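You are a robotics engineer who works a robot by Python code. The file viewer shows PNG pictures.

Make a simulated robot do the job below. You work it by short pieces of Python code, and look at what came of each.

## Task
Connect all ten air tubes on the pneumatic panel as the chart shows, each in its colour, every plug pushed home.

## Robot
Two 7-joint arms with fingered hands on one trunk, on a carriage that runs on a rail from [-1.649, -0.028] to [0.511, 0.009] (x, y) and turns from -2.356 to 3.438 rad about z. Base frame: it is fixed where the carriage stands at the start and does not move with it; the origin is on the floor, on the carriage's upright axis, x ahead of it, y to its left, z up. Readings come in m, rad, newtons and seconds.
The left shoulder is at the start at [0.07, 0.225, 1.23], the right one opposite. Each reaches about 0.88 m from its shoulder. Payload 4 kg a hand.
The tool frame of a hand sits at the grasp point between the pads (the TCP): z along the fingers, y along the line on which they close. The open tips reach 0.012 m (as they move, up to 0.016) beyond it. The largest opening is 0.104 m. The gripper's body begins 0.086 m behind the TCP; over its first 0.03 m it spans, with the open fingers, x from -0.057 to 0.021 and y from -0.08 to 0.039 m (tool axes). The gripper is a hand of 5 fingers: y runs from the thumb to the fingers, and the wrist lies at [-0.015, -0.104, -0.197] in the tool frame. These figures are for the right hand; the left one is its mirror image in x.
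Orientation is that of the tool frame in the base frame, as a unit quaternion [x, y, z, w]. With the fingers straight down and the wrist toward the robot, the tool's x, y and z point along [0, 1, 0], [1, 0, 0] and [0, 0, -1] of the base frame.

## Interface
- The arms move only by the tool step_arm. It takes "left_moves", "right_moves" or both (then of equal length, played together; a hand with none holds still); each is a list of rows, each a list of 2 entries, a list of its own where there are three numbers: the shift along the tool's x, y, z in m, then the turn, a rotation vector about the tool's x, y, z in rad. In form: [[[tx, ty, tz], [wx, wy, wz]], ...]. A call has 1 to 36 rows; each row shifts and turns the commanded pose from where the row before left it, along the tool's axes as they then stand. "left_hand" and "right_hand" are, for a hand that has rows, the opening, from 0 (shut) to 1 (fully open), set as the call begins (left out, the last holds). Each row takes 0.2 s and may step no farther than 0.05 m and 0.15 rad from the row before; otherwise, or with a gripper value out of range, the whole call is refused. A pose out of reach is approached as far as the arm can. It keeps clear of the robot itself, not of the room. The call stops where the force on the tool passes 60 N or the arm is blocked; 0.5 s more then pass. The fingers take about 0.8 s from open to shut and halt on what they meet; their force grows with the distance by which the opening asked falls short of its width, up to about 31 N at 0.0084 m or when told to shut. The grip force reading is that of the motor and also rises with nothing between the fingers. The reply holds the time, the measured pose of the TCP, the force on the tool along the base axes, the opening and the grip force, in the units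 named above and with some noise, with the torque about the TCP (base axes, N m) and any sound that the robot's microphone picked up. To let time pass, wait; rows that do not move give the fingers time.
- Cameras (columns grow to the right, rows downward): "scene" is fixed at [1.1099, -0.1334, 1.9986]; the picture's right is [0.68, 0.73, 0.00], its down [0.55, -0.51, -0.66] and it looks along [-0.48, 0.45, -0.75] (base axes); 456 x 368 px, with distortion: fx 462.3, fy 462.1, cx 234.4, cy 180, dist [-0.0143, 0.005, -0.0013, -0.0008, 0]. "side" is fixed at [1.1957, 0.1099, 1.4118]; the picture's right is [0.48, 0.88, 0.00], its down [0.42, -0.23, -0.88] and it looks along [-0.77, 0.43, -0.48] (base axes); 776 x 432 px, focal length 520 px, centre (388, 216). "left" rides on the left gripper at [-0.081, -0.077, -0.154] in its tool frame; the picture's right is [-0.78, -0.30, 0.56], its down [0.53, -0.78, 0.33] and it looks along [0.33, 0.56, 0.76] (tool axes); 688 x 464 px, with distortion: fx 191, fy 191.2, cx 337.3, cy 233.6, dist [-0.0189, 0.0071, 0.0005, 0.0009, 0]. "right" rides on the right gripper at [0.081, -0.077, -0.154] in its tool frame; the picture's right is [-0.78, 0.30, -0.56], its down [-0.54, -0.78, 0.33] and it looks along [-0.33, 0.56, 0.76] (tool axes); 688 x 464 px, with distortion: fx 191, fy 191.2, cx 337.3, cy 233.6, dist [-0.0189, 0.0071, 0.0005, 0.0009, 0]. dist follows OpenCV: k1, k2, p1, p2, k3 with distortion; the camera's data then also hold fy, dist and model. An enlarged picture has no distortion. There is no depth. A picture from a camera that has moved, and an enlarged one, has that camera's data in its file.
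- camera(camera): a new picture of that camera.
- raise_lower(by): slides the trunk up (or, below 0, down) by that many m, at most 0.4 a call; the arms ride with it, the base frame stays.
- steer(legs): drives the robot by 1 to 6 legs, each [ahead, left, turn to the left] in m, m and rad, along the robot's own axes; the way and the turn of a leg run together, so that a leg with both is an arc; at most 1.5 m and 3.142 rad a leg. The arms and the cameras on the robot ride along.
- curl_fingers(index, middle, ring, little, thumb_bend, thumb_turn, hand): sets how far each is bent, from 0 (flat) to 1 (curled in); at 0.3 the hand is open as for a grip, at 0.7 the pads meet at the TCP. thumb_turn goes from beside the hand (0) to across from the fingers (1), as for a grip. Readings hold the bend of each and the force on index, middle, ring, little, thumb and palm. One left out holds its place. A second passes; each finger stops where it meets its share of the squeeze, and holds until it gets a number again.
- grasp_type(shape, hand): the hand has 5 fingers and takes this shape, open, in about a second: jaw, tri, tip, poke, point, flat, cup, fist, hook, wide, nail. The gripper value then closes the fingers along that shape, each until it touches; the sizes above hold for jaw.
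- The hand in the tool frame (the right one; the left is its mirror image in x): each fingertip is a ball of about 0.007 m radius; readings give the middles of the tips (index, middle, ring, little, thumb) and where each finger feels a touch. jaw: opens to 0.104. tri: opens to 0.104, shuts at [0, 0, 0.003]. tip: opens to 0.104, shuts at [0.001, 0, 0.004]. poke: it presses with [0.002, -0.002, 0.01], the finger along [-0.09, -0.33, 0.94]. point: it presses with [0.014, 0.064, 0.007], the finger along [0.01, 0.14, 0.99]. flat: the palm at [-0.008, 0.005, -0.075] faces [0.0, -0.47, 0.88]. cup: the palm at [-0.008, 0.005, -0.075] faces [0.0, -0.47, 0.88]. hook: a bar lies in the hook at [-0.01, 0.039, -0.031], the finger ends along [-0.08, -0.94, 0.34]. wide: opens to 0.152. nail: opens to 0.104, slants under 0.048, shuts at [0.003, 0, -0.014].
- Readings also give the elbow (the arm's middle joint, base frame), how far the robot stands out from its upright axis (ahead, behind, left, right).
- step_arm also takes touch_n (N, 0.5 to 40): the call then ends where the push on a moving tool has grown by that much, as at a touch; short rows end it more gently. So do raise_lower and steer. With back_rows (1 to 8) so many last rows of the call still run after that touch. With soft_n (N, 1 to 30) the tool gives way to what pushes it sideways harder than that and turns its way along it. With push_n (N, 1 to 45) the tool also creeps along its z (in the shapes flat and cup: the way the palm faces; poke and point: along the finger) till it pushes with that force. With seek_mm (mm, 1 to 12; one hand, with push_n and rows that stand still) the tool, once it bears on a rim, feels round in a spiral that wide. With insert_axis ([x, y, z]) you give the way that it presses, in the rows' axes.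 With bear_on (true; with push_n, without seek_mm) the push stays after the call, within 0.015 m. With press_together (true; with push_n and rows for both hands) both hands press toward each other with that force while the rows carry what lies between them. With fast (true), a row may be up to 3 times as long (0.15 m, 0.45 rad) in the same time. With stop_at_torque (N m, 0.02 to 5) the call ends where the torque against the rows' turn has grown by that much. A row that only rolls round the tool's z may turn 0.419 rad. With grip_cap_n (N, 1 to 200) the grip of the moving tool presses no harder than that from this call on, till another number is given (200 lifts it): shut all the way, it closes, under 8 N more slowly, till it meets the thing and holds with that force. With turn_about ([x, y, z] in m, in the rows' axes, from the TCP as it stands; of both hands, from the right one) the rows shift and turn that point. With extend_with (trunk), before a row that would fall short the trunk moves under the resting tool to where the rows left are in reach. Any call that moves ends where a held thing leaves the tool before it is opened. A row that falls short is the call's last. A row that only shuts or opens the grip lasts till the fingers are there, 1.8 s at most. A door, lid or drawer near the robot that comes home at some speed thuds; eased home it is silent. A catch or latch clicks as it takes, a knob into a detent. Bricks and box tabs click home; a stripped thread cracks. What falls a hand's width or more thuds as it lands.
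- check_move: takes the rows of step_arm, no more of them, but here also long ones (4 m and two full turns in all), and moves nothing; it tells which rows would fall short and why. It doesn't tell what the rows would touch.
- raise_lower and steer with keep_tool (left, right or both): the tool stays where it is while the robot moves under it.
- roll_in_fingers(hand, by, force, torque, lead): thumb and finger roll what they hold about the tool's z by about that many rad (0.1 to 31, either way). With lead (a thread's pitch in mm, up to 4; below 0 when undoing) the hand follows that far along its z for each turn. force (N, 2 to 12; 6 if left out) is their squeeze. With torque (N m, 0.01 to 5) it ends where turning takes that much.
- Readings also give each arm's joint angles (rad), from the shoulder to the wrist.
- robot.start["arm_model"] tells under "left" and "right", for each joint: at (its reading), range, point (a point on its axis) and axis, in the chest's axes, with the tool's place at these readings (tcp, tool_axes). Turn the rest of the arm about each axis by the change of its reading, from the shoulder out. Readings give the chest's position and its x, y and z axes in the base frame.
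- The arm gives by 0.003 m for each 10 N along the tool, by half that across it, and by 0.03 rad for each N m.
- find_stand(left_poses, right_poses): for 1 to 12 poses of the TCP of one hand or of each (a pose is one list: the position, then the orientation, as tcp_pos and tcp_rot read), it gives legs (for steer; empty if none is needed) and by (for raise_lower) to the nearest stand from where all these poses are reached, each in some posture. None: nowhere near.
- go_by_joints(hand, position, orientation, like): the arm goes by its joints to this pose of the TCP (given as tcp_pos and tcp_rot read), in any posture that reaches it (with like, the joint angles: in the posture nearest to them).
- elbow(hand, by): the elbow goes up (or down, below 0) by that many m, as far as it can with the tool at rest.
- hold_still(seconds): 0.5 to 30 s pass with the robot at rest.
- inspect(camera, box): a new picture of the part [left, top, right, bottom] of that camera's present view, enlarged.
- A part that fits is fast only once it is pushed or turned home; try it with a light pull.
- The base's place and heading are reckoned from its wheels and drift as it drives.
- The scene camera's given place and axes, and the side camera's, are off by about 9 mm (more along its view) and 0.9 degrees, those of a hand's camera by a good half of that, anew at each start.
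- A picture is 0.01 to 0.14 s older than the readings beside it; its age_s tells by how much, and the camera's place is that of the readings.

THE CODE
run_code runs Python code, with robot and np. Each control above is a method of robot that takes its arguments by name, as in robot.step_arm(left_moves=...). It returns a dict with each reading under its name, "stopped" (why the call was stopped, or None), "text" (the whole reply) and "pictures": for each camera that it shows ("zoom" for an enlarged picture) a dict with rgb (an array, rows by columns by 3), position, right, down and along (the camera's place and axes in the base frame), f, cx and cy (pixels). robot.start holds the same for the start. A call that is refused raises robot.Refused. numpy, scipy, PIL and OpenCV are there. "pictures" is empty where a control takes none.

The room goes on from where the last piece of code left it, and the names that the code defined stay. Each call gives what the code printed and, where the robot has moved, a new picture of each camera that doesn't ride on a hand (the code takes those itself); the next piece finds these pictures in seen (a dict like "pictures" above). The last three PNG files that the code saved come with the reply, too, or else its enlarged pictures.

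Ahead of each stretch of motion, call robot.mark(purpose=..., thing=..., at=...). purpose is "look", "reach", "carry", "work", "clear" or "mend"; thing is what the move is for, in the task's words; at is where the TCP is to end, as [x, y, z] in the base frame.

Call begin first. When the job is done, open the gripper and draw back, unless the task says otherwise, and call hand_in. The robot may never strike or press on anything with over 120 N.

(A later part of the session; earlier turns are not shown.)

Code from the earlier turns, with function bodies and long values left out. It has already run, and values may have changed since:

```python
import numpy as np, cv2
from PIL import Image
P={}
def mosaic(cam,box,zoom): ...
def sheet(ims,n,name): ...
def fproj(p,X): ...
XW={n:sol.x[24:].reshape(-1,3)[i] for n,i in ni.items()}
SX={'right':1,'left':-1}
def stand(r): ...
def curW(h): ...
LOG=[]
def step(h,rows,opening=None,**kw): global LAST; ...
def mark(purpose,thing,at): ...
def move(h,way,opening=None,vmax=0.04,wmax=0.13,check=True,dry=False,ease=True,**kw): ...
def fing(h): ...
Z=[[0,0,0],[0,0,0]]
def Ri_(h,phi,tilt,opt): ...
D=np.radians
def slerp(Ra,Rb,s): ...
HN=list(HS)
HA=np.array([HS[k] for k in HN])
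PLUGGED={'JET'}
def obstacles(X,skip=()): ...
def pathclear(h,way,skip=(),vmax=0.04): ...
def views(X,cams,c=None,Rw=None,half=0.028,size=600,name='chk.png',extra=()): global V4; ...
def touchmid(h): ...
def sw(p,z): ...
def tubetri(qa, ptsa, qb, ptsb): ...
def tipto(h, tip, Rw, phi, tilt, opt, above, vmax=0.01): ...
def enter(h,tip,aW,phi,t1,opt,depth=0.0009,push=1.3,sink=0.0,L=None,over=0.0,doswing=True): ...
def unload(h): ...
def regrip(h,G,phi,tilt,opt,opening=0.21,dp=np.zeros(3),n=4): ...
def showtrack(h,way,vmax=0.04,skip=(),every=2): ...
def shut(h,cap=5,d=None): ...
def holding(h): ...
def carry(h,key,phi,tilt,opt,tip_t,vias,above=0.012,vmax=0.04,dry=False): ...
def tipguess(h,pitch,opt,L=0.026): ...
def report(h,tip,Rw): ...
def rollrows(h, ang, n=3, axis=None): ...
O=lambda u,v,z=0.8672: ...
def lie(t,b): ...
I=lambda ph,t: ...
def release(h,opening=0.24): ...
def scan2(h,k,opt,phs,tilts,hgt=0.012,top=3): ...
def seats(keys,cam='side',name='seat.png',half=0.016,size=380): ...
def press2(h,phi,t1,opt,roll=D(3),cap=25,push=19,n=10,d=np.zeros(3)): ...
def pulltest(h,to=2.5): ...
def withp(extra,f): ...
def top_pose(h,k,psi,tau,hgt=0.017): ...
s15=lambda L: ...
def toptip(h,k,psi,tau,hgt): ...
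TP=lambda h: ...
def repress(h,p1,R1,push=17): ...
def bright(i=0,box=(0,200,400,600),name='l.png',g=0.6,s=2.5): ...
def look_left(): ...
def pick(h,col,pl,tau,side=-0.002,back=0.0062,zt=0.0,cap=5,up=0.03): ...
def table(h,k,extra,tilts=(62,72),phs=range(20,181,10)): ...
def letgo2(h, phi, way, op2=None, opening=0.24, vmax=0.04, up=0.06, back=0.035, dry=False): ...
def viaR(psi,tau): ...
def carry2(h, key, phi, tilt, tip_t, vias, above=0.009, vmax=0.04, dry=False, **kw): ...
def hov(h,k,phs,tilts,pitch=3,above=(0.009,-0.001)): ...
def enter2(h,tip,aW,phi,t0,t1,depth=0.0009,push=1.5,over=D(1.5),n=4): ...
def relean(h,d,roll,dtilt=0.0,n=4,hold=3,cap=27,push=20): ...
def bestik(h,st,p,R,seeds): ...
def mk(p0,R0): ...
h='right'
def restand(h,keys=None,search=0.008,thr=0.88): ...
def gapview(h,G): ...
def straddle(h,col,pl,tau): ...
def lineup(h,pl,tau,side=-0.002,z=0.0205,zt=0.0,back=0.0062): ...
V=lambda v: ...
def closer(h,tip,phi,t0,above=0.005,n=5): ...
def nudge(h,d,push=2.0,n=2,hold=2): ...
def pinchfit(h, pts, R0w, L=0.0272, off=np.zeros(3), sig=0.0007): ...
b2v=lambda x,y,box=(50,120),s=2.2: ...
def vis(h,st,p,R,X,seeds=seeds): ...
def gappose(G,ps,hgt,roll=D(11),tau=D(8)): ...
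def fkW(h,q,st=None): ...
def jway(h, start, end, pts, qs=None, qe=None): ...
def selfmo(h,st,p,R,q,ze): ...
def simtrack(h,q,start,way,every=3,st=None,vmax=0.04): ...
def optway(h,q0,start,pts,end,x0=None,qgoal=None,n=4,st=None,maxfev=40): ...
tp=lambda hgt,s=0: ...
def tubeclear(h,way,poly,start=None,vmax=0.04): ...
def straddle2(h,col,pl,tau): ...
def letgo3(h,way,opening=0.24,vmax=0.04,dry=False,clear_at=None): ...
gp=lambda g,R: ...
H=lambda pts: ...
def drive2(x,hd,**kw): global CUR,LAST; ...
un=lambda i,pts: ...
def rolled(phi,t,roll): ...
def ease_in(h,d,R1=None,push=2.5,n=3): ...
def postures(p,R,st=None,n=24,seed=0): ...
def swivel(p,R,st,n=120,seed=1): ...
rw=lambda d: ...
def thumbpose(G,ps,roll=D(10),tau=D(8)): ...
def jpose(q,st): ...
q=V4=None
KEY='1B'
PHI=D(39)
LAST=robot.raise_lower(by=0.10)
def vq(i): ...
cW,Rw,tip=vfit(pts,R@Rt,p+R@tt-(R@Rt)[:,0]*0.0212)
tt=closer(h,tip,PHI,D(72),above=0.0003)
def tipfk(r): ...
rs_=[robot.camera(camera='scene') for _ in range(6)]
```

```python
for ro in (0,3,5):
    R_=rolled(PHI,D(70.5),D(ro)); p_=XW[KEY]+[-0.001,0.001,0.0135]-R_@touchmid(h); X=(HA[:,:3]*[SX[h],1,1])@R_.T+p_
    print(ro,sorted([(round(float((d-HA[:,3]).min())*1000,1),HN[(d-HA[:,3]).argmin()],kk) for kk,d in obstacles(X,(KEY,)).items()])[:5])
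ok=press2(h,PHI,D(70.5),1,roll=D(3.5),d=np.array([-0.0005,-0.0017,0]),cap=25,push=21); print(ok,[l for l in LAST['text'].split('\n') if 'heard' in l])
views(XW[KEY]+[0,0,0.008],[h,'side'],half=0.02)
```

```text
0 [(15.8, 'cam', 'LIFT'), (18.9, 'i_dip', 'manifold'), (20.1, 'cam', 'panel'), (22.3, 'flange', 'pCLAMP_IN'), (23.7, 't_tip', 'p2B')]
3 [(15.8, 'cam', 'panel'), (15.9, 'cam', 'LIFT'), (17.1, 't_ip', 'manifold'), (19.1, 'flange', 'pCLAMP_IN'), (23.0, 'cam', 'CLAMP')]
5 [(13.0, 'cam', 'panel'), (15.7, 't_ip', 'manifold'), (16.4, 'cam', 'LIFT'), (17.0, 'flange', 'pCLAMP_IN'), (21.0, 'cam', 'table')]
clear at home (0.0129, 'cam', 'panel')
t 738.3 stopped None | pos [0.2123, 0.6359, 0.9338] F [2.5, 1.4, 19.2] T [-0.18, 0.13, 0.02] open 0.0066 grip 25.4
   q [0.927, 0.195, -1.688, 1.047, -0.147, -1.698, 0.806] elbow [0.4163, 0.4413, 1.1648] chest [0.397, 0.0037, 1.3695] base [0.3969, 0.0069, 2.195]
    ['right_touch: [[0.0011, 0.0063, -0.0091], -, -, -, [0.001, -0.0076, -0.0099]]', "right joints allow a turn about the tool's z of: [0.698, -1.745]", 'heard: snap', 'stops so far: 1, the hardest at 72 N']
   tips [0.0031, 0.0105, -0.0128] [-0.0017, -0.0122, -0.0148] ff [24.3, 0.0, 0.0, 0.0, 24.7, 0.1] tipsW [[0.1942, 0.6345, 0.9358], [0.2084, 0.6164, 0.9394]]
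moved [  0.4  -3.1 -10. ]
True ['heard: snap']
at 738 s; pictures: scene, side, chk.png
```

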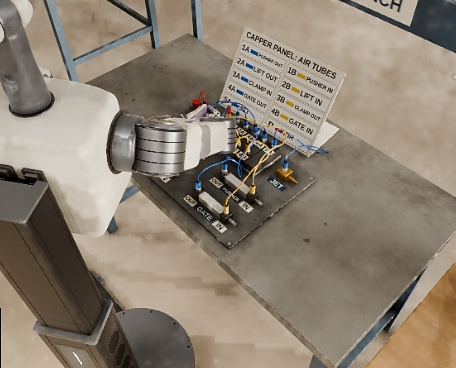

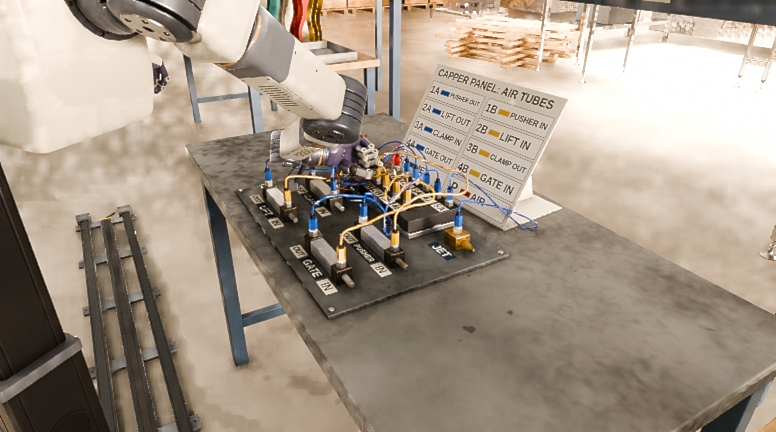

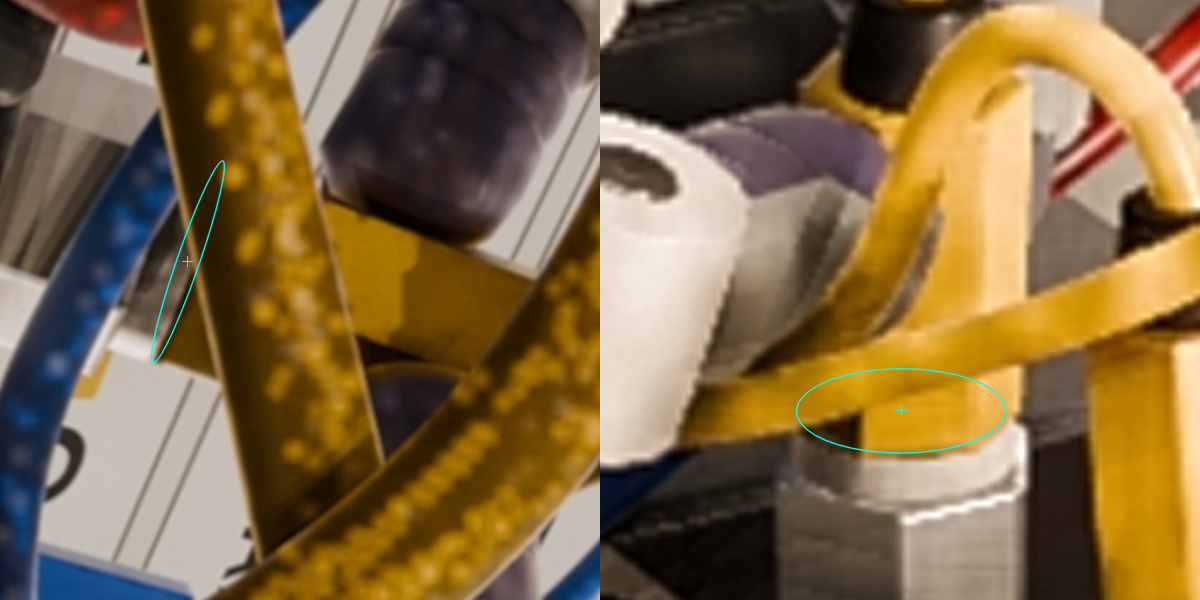

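```python
pulltest(h,1.0); PLUGGED.add(KEY); fing(h)
views(XW[KEY]+[0,0,0.008],[h,'side'],half=0.02)
P['M']=mosaic('side',(250,120,430,240),5); Image.fromarray(cv2.resize(P['M']['rgb'],None,fx=1.6,fy=1.6,interpolation=cv2.INTER_CUBIC)).save('c1.png')
im=robot.camera(camera=h)['pictures'][h]['rgb']; Image.fromarray(cv2.resize((255*(im/255.)**0.7).astype(np.uint8),None,fx=1.8,fy=1.8,interpolation=cv2.INTER_CUBIC)).save('c2.png')
```

```text
t 739.4 stopped None | pos [0.212, 0.6359, 0.9355] F [1.1, 1.3, 0.8] T [-0.05, -0.04, 0.02] open 0.006 grip 25.2
   q [0.93, 0.206, -1.686, 1.073, -0.143, -1.71, 0.796] elbow [0.4194, 0.4437, 1.1659] chest [0.3952, 0.0058, 1.369] base [0.3969, 0.0069, 2.195]
    ['right_touch: [[0.001, 0.0055, -0.0102], -, -, -, [0.001, -0.0078, -0.0112]]', "right joints allow a turn about the tool's z of: [0.698, -1.745]", 'stops so far: 1, the hardest at 72 N']
moved [-0.3 -0.   1.7]
t 740.1 stopped None | pos [0.2119, 0.6341, 0.9358] F [2.6, 0.5, -4.7] T [-0.02, -0.15, 0.04] open 0.0058 grip 25.2
   q [0.932, 0.208, -1.684, 1.079, -0.141, -1.712, 0.791] elbow [0.4194, 0.4437, 1.1659] chest [0.3952, 0.0063, 1.369] base [0.3969, 0.0069, 2.195]
    ['right_touch: [[0.0025, 0.0051, -0.0101], -, -, -, [0.0017, -0.0092, -0.0096]]', "right joints allow a turn about the tool's z of: [0.698, -1.745]", 'stops so far: 1, the hardest at 72 N']
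moved [-0.1 -1.8  0.3]
   tips [0.004, 0.01, -0.0134] [0.0004, -0.0132, -0.0153] ff [23.1, 0.0, 0.0, 0.1, 26.9, 0.0] tipsW [[0.1934, 0.6317, 0.937], [0.2077, 0.6132, 0.9397]]
at 740 s; pictures: scene, side, chk.png, c1.png, c2.png
```

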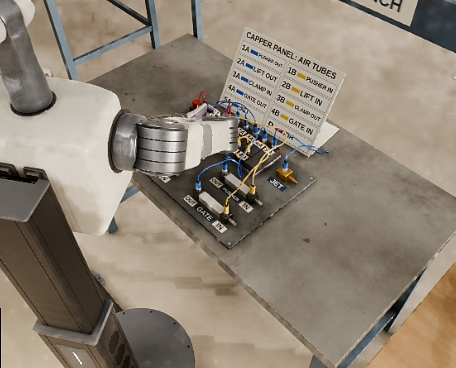

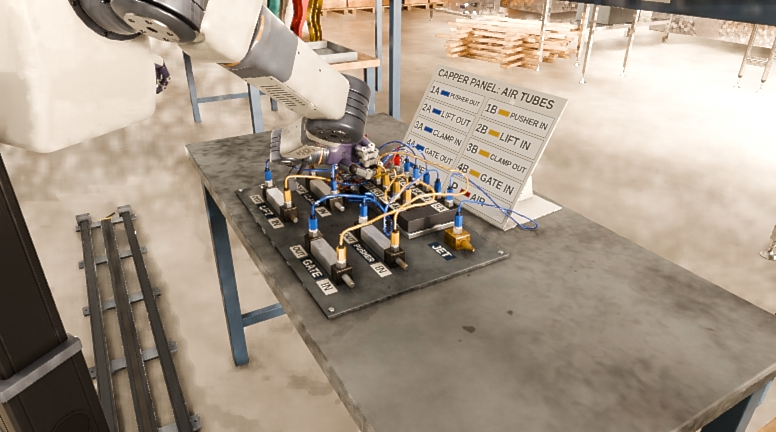

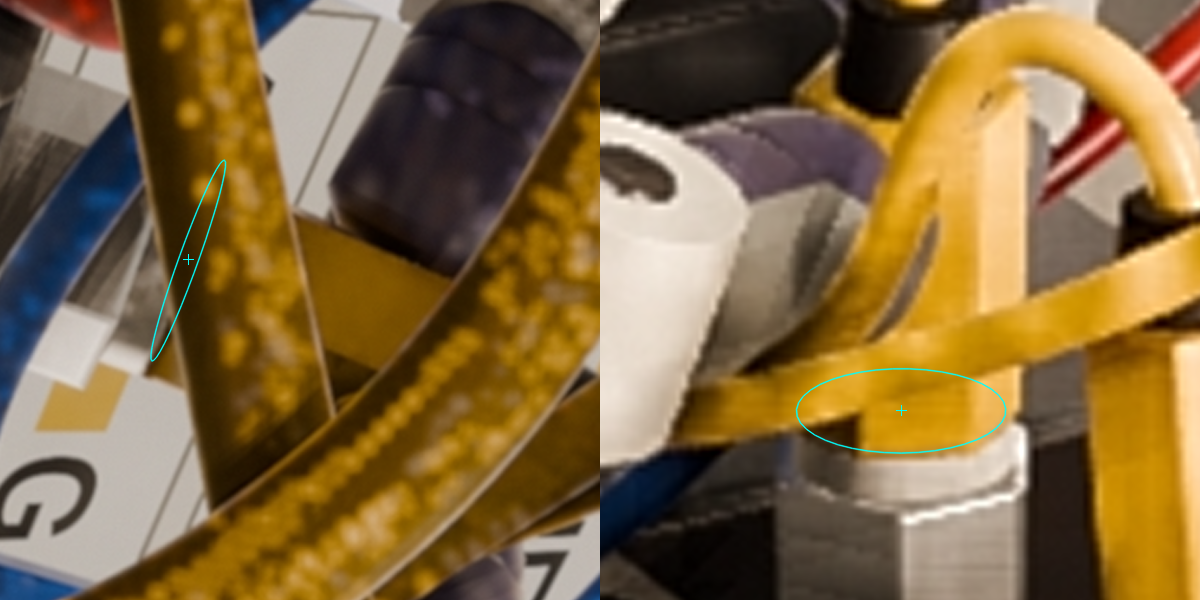

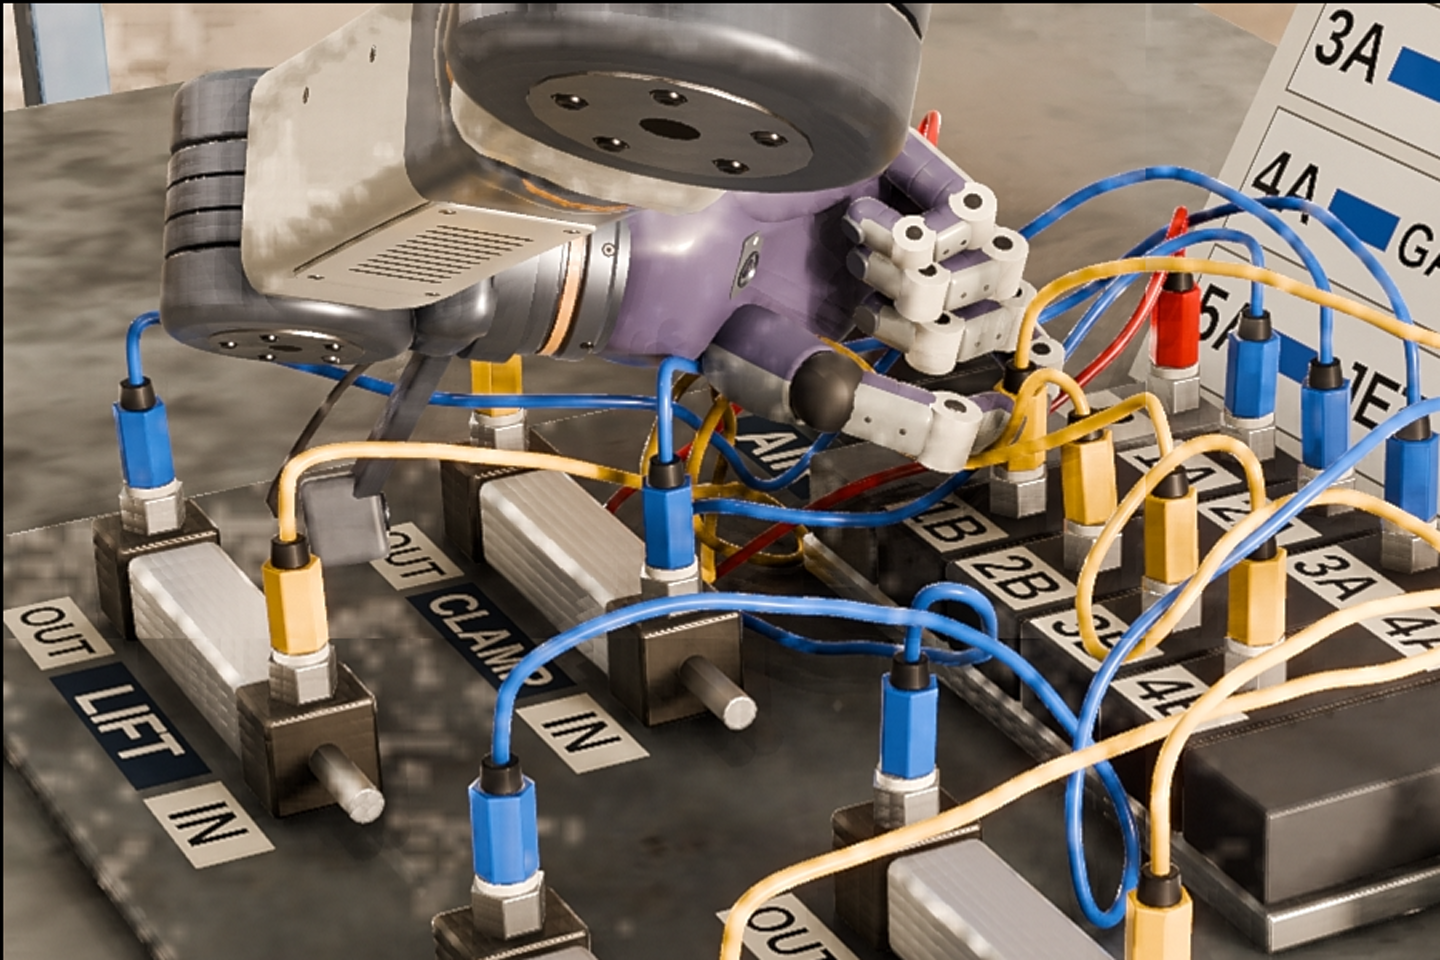

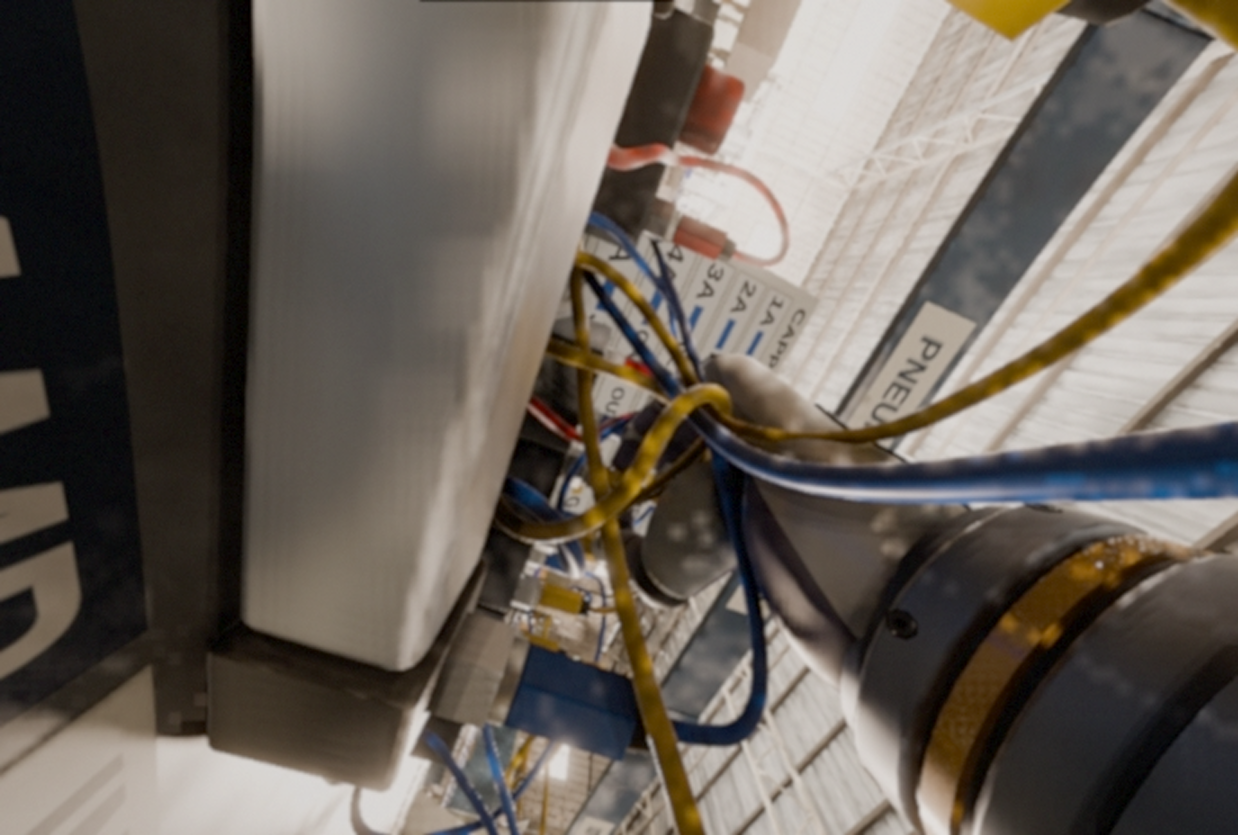

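```python
p0,R0=curW(h); Ru=Ri_(h,PHI,D(58),1)
way=[(p0+[0.002,-0.002,0.016],slerp(R0,Ru,0.25)),(p0+[0.007,-0.007,0.04],slerp(R0,Ru,0.6)),(p0+[0.008,-0.015,0.085],slerp(R0,Ru,0.9))]
print(pathclear(h,way,skip=(KEY,),vmax=0.015)); assert move(h,way,vmax=0.015,dry=True)
mark('clear','plug in 1B',p0+[0.008,-0.04,0.16])
step(h,[rw([0,0,0])]+[Z],opening=0.24) if False else step(h,[[[float(v) for v in R0.T@np.array([0,0,-0.002])],[0,0,0]],Z],opening=0.24)
move(h,way,vmax=0.015,touch_n=5); fing(h)
P['M']=mosaic('side',(250,100,430,240),5); Image.fromarray(cv2.resize(P['M']['rgb'],None,fx=1.5,fy=1.5,interpolation=cv2.INTER_CUBIC)).save('c1.png')
im=robot.camera(camera=h)['pictures'][h]['rgb']; Image.fromarray(cv2.resize((255*(im/255.)**0.7).astype(np.uint8),None,fx=1.8,fy=1.8,interpolation=cv2.INTER_CUBIC)).save('c2.png')
```

```text
(0.015, 'cam', 'LIFT', 0)
8 rows; check: every row is in reach
right fingertips at the last pose, as now bent (base frame): [[0.203, 0.619, 1.026], [0.185, 0.589, 1.06], [0.188, 0.589, 1.077], [0.19, 0.588, 1.091], [0.217, 0.601, 1.03]]
t 741.0 stopped None | pos [0.2105, 0.6346, 0.9369] F [0.5, 1.0, 2.7] T [-0.08, -0.01, 0.02] open 0.0286 grip 0.1
   q [0.932, 0.204, -1.682, 1.073, -0.145, -1.71, 0.794] elbow [0.4179, 0.4436, 1.1658] chest [0.3949, 0.0054, 1.3692] base [0.3969, 0.0069, 2.195]
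    ["right joints allow a turn about the tool's z of: [0.698, -1.745]", 'stops so far: 1, the hardest at 72 N']
t 745.0 stopped None | pos [0.2195, 0.619, 1.0196] F [0.5, 0.3, 0.0] T [0.02, 0.0, -0.01] open 0.0251 grip 0.0
   q [1.028, 0.403, -1.539, 1.522, 0.005, -1.831, 0.696] elbow [0.4666, 0.4865, 1.2067] chest [0.3942, 0.0058, 1.37] base [0.3969, 0.0069, 2.195]
    ["right joints allow a turn about the tool's z of: [1.396, -2.443]", 'stops so far: 1, the hardest at 72 N']
   tips [0.0024, 0.0208, -0.0141] [0.0028, -0.0192, -0.0148] ff [0.1, 0.1, 0.0, 0.1, 0.1, 0.0] tipsW [[0.1947, 0.6254, 1.0248], [0.2193, 0.5939, 1.0245]]
at 745 s; pictures: scene, side, c1.png, c2.png
```

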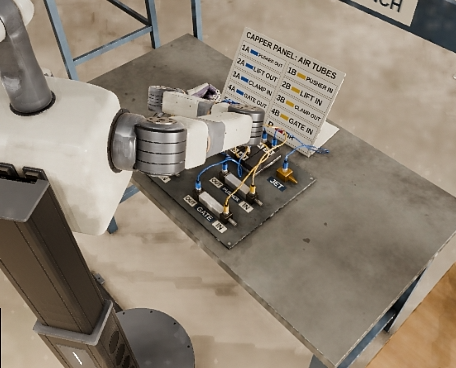

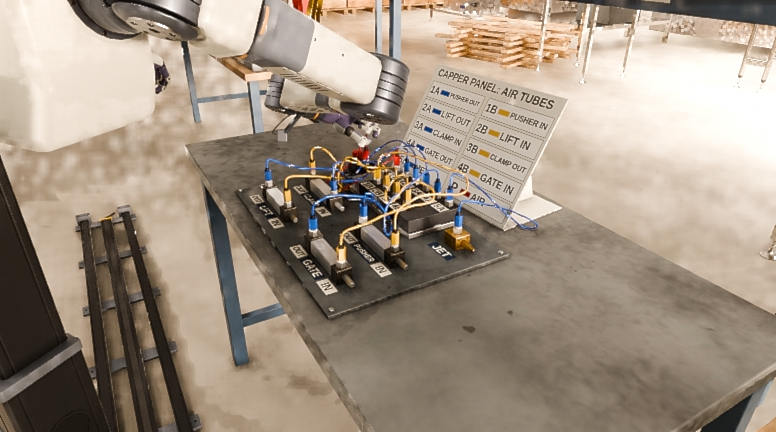

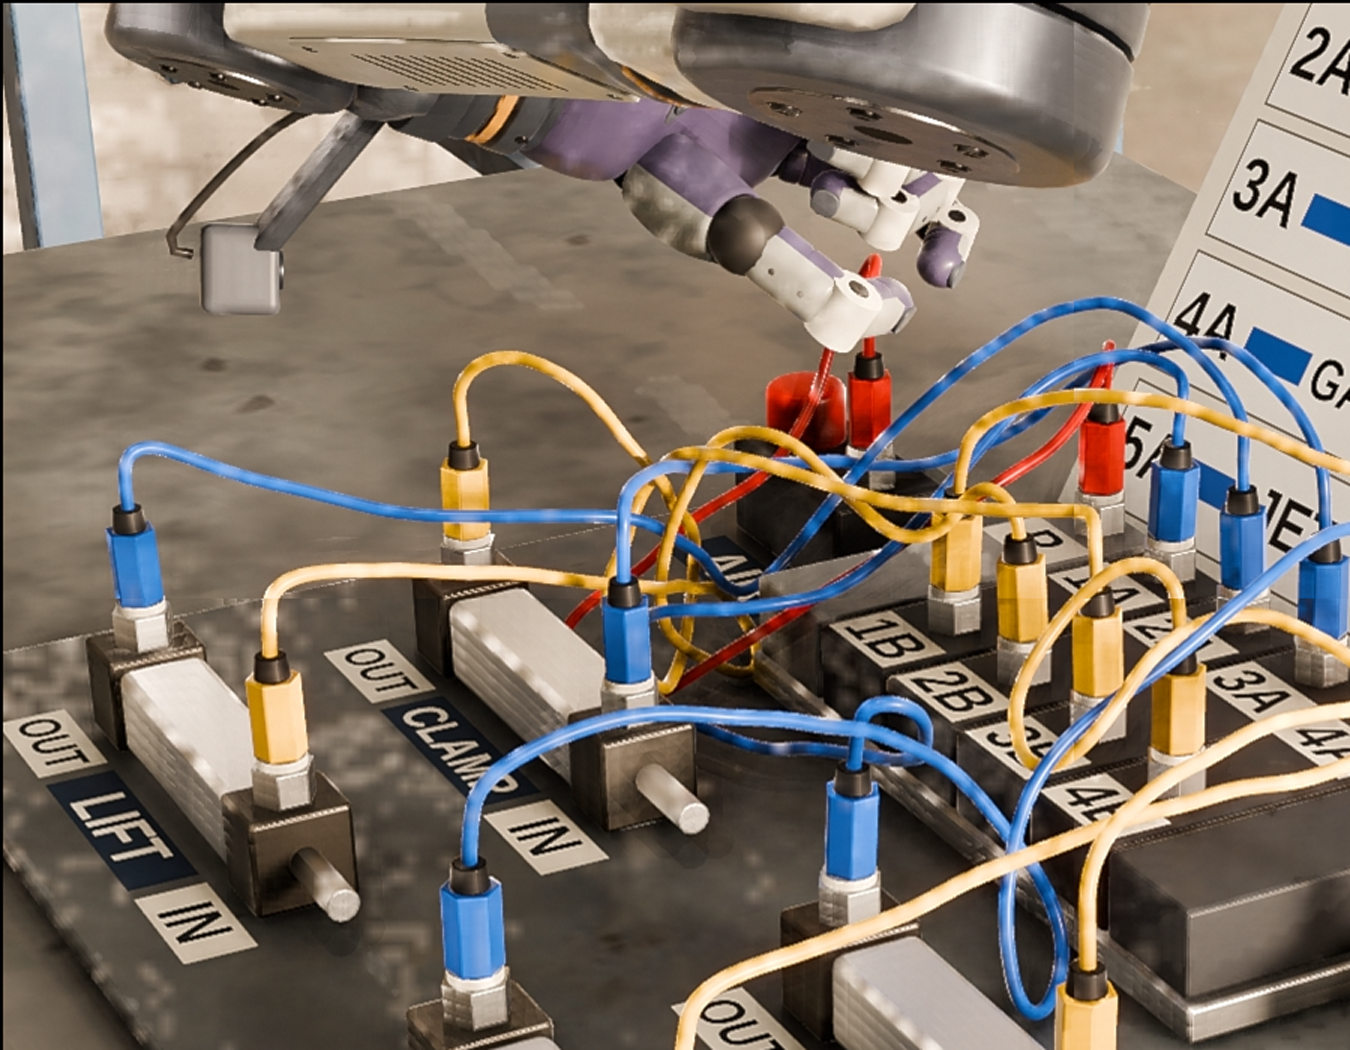

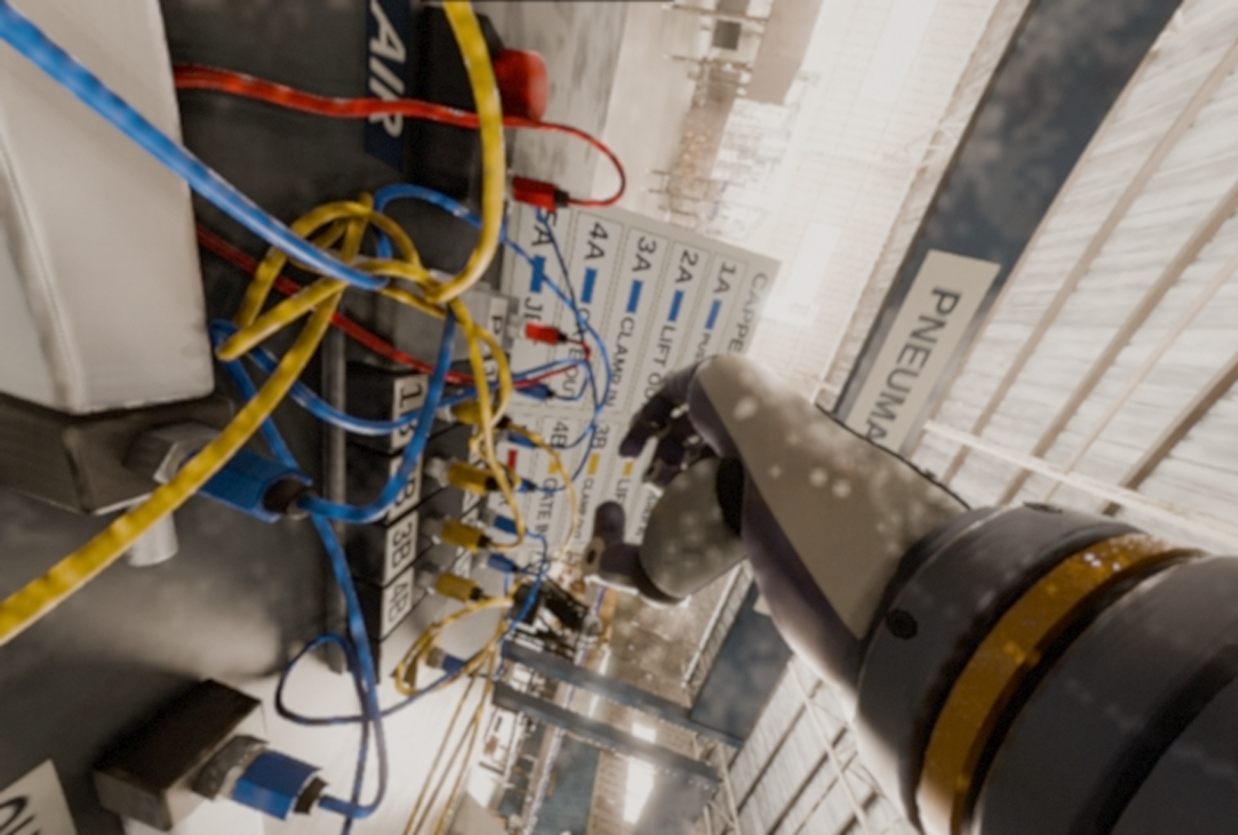

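```python
seats(['1A','2A','3A','4A','5A','1B','2B','3B','4B','P'],name='s1.png')
seats(['LIFT_OUT','LIFT_IN','CLAMP_OUT','CLAMP_IN','GATE_OUT','GATE_IN','PUSHER_OUT','PUSHER_IN','JET','AIR'],name='s2.png')
seats(['1B','2B','3B','4B','CLAMP_IN','P','AIR','PUSHER_OUT','1A','2A'],cam=h,name='s3.png')
```

```text
at 745 s; pictures: s1.png, s2.png, s3.png
```

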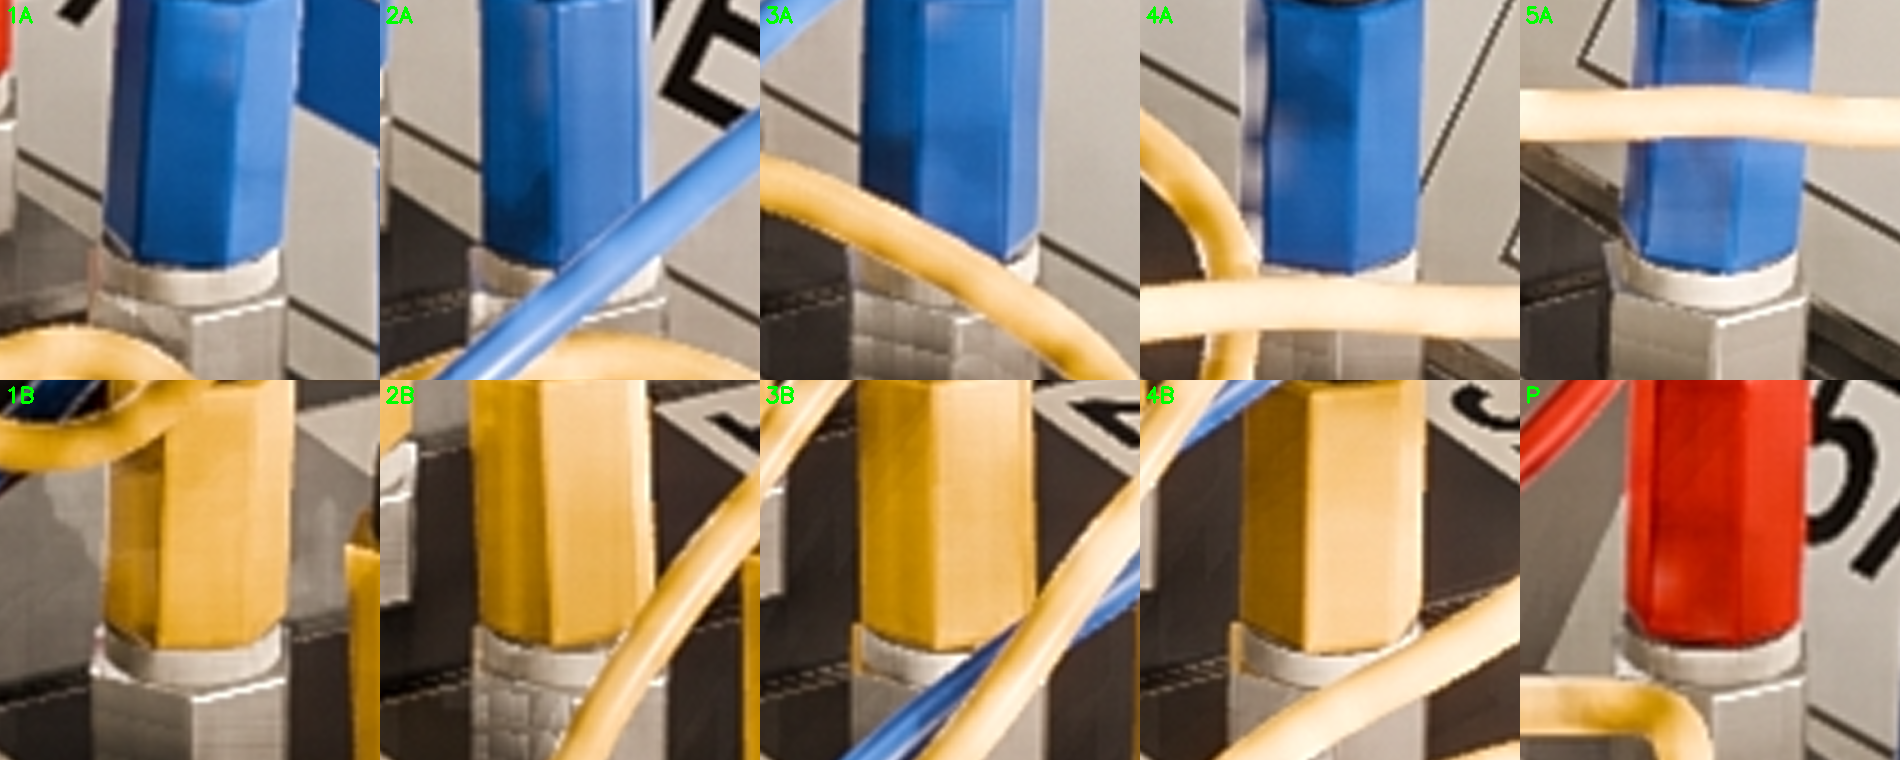

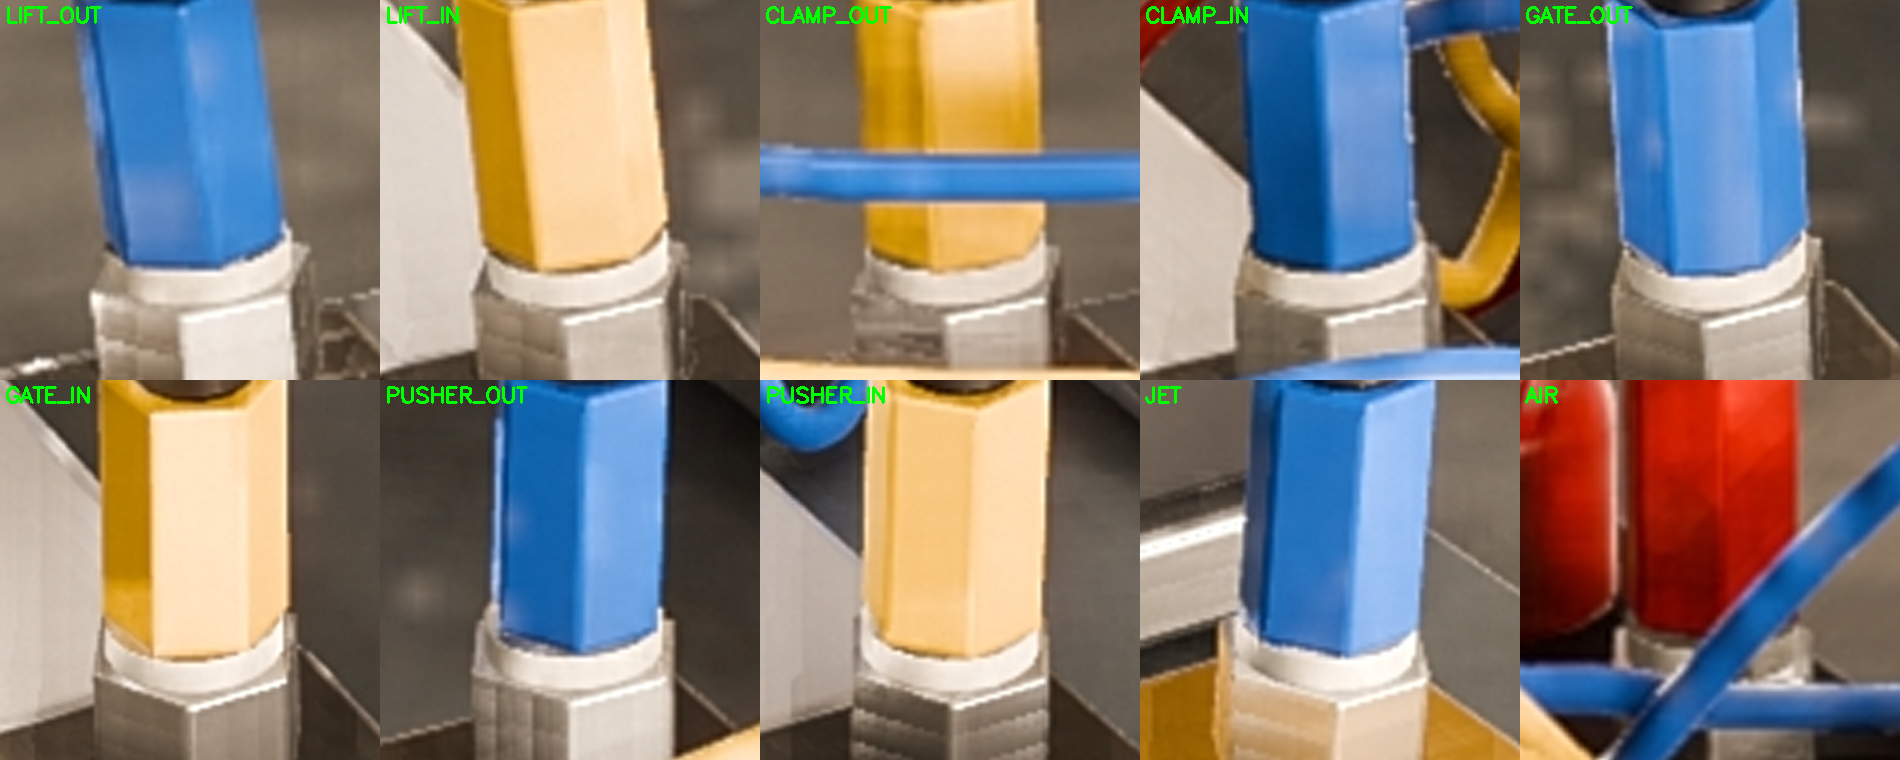

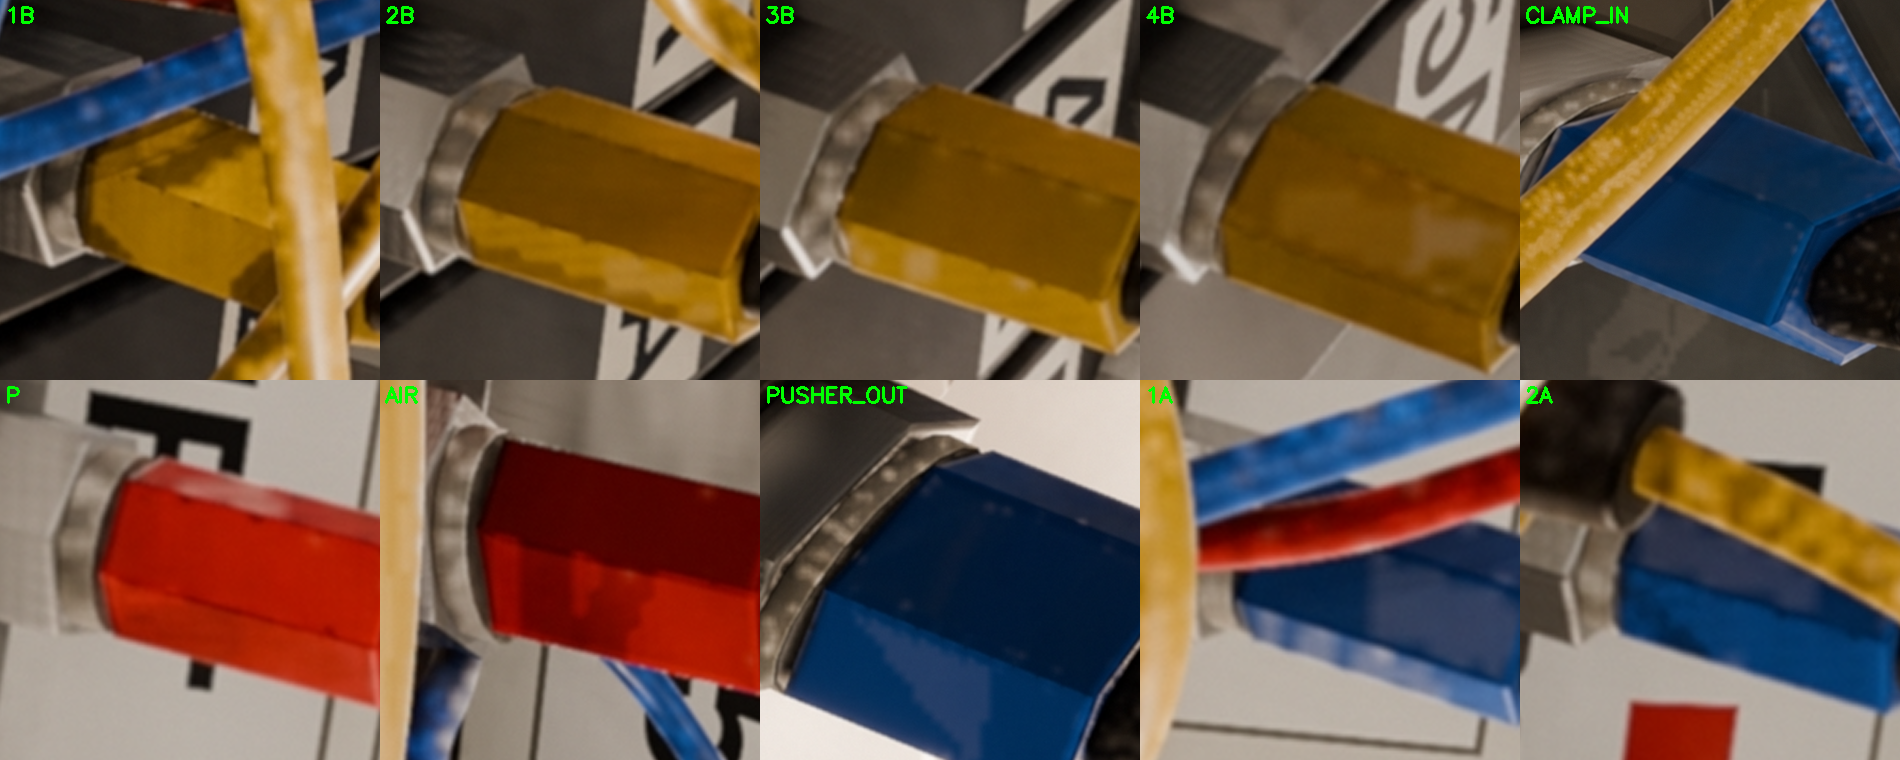

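```python
seats(['1A','P','PUSHER_OUT','2A','3A','2B'],name='s1.png',half=0.0105,size=378)
seats(['P','AIR','PUSHER_OUT','1A','2A','3A'],cam=h,name='s2.png',half=0.0115,size=378)
```

```text
at 745 s; pictures: s1.png, s2.png
```

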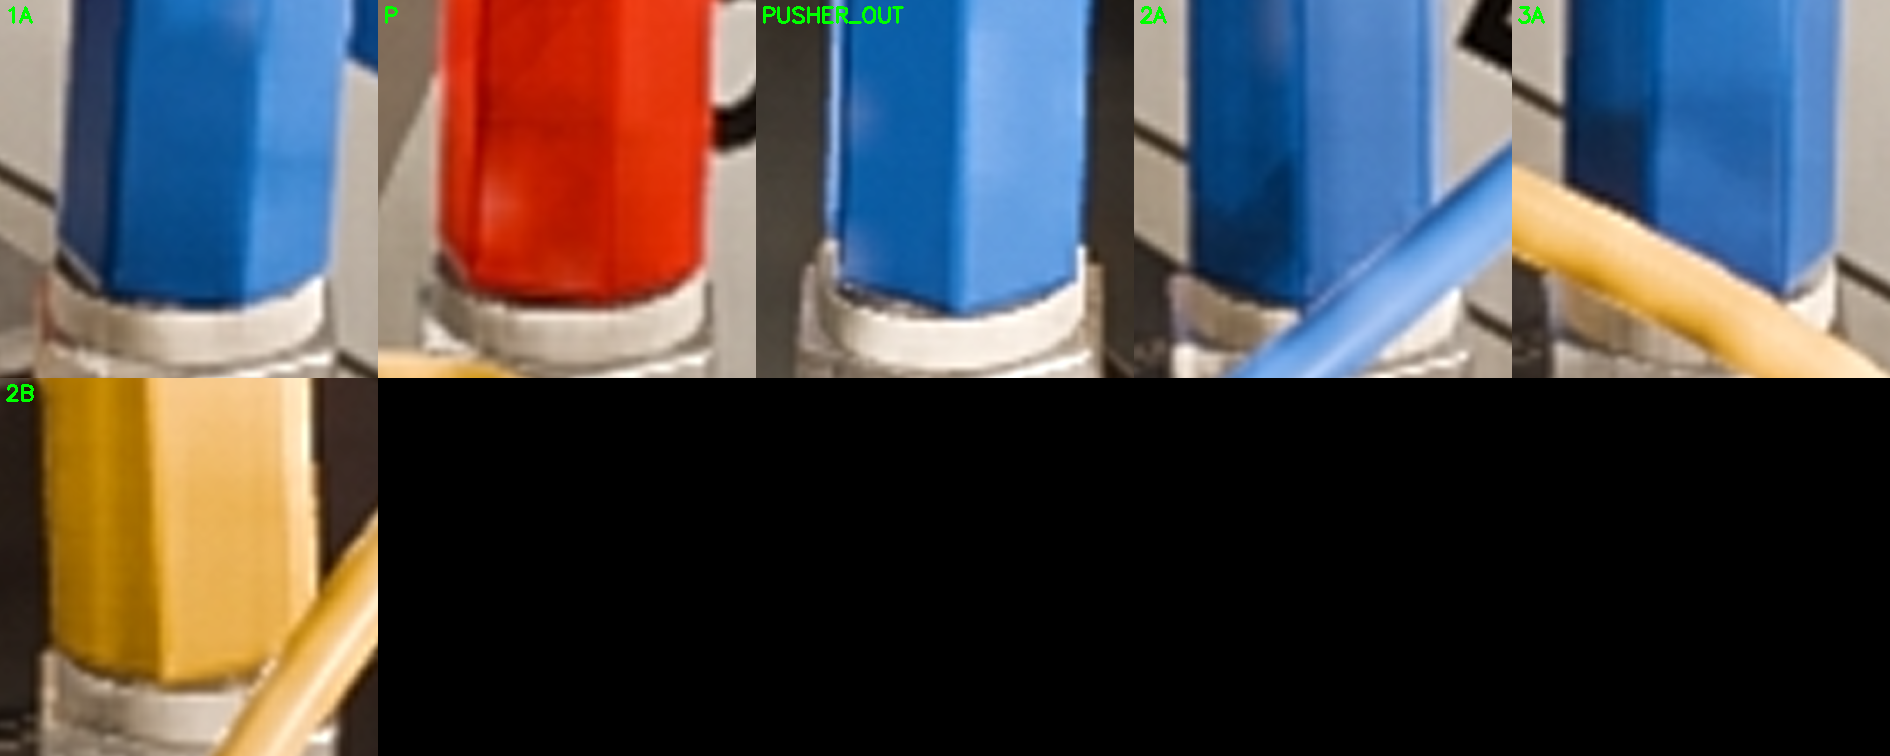

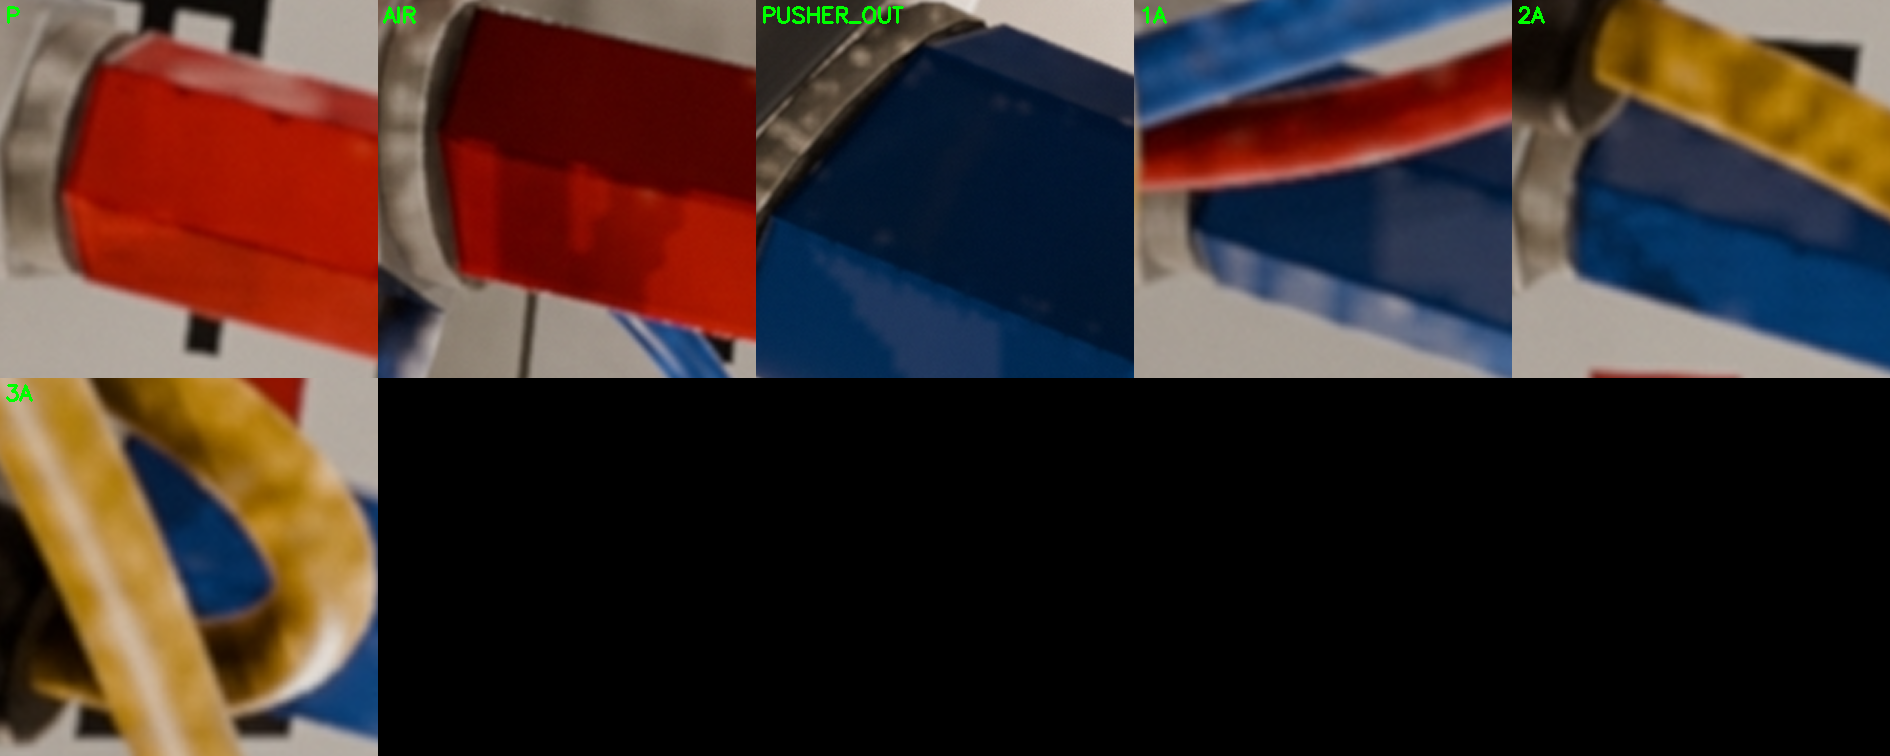

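```python
ims=[]
for k,cm in (('AIR',h),('P',h),('AIR','side'),('P','side')):
    views(XW[k]+[0,0,0.001],[cm],half=0.0115,size=640,name='tmp.png'); q_=vq(0)
    im=cv2.warpAffine(V4['qs'][0]['rgb'],V4['Ms'][0],(640,640),flags=cv2.INTER_CUBIC); im=(255*(im/255.)**0.6).astype(np.uint8); cv2.putText(im,k+' '+cm,(5,22),cv2.FONT_HERSHEY_SIMPLEX,0.7,(0,255,0),2); ims.append(im)
    los=XW[k]-q_['position']; print(k,cm,'elev',np.degrees(np.arcsin(-los[2]/np.linalg.norm(los))).round(1),'px/mm up',np.linalg.norm(fproj(q_,XW[k]+[0,0,0.001])[0]-fproj(q_,XW[k])[0]).round(1),fproj(q_,XW[k]+[0,0,0.001])[0]-fproj(q_,XW[k])[0])
sheet(ims,2,'s1.png')
```

```text
AIR right elev 26.3 px/mm up 26.4 [25.741  5.974]
P right elev 22.0 px/mm up 26.8 [25.843   7.1733]
AIR side elev 21.7 px/mm up 26.0 [ -0.4387 -26.0152]
P side elev 22.3 px/mm up 25.9 [  0.3313 -25.8662]
at 745 s; pictures: tmp.png, s1.png
```

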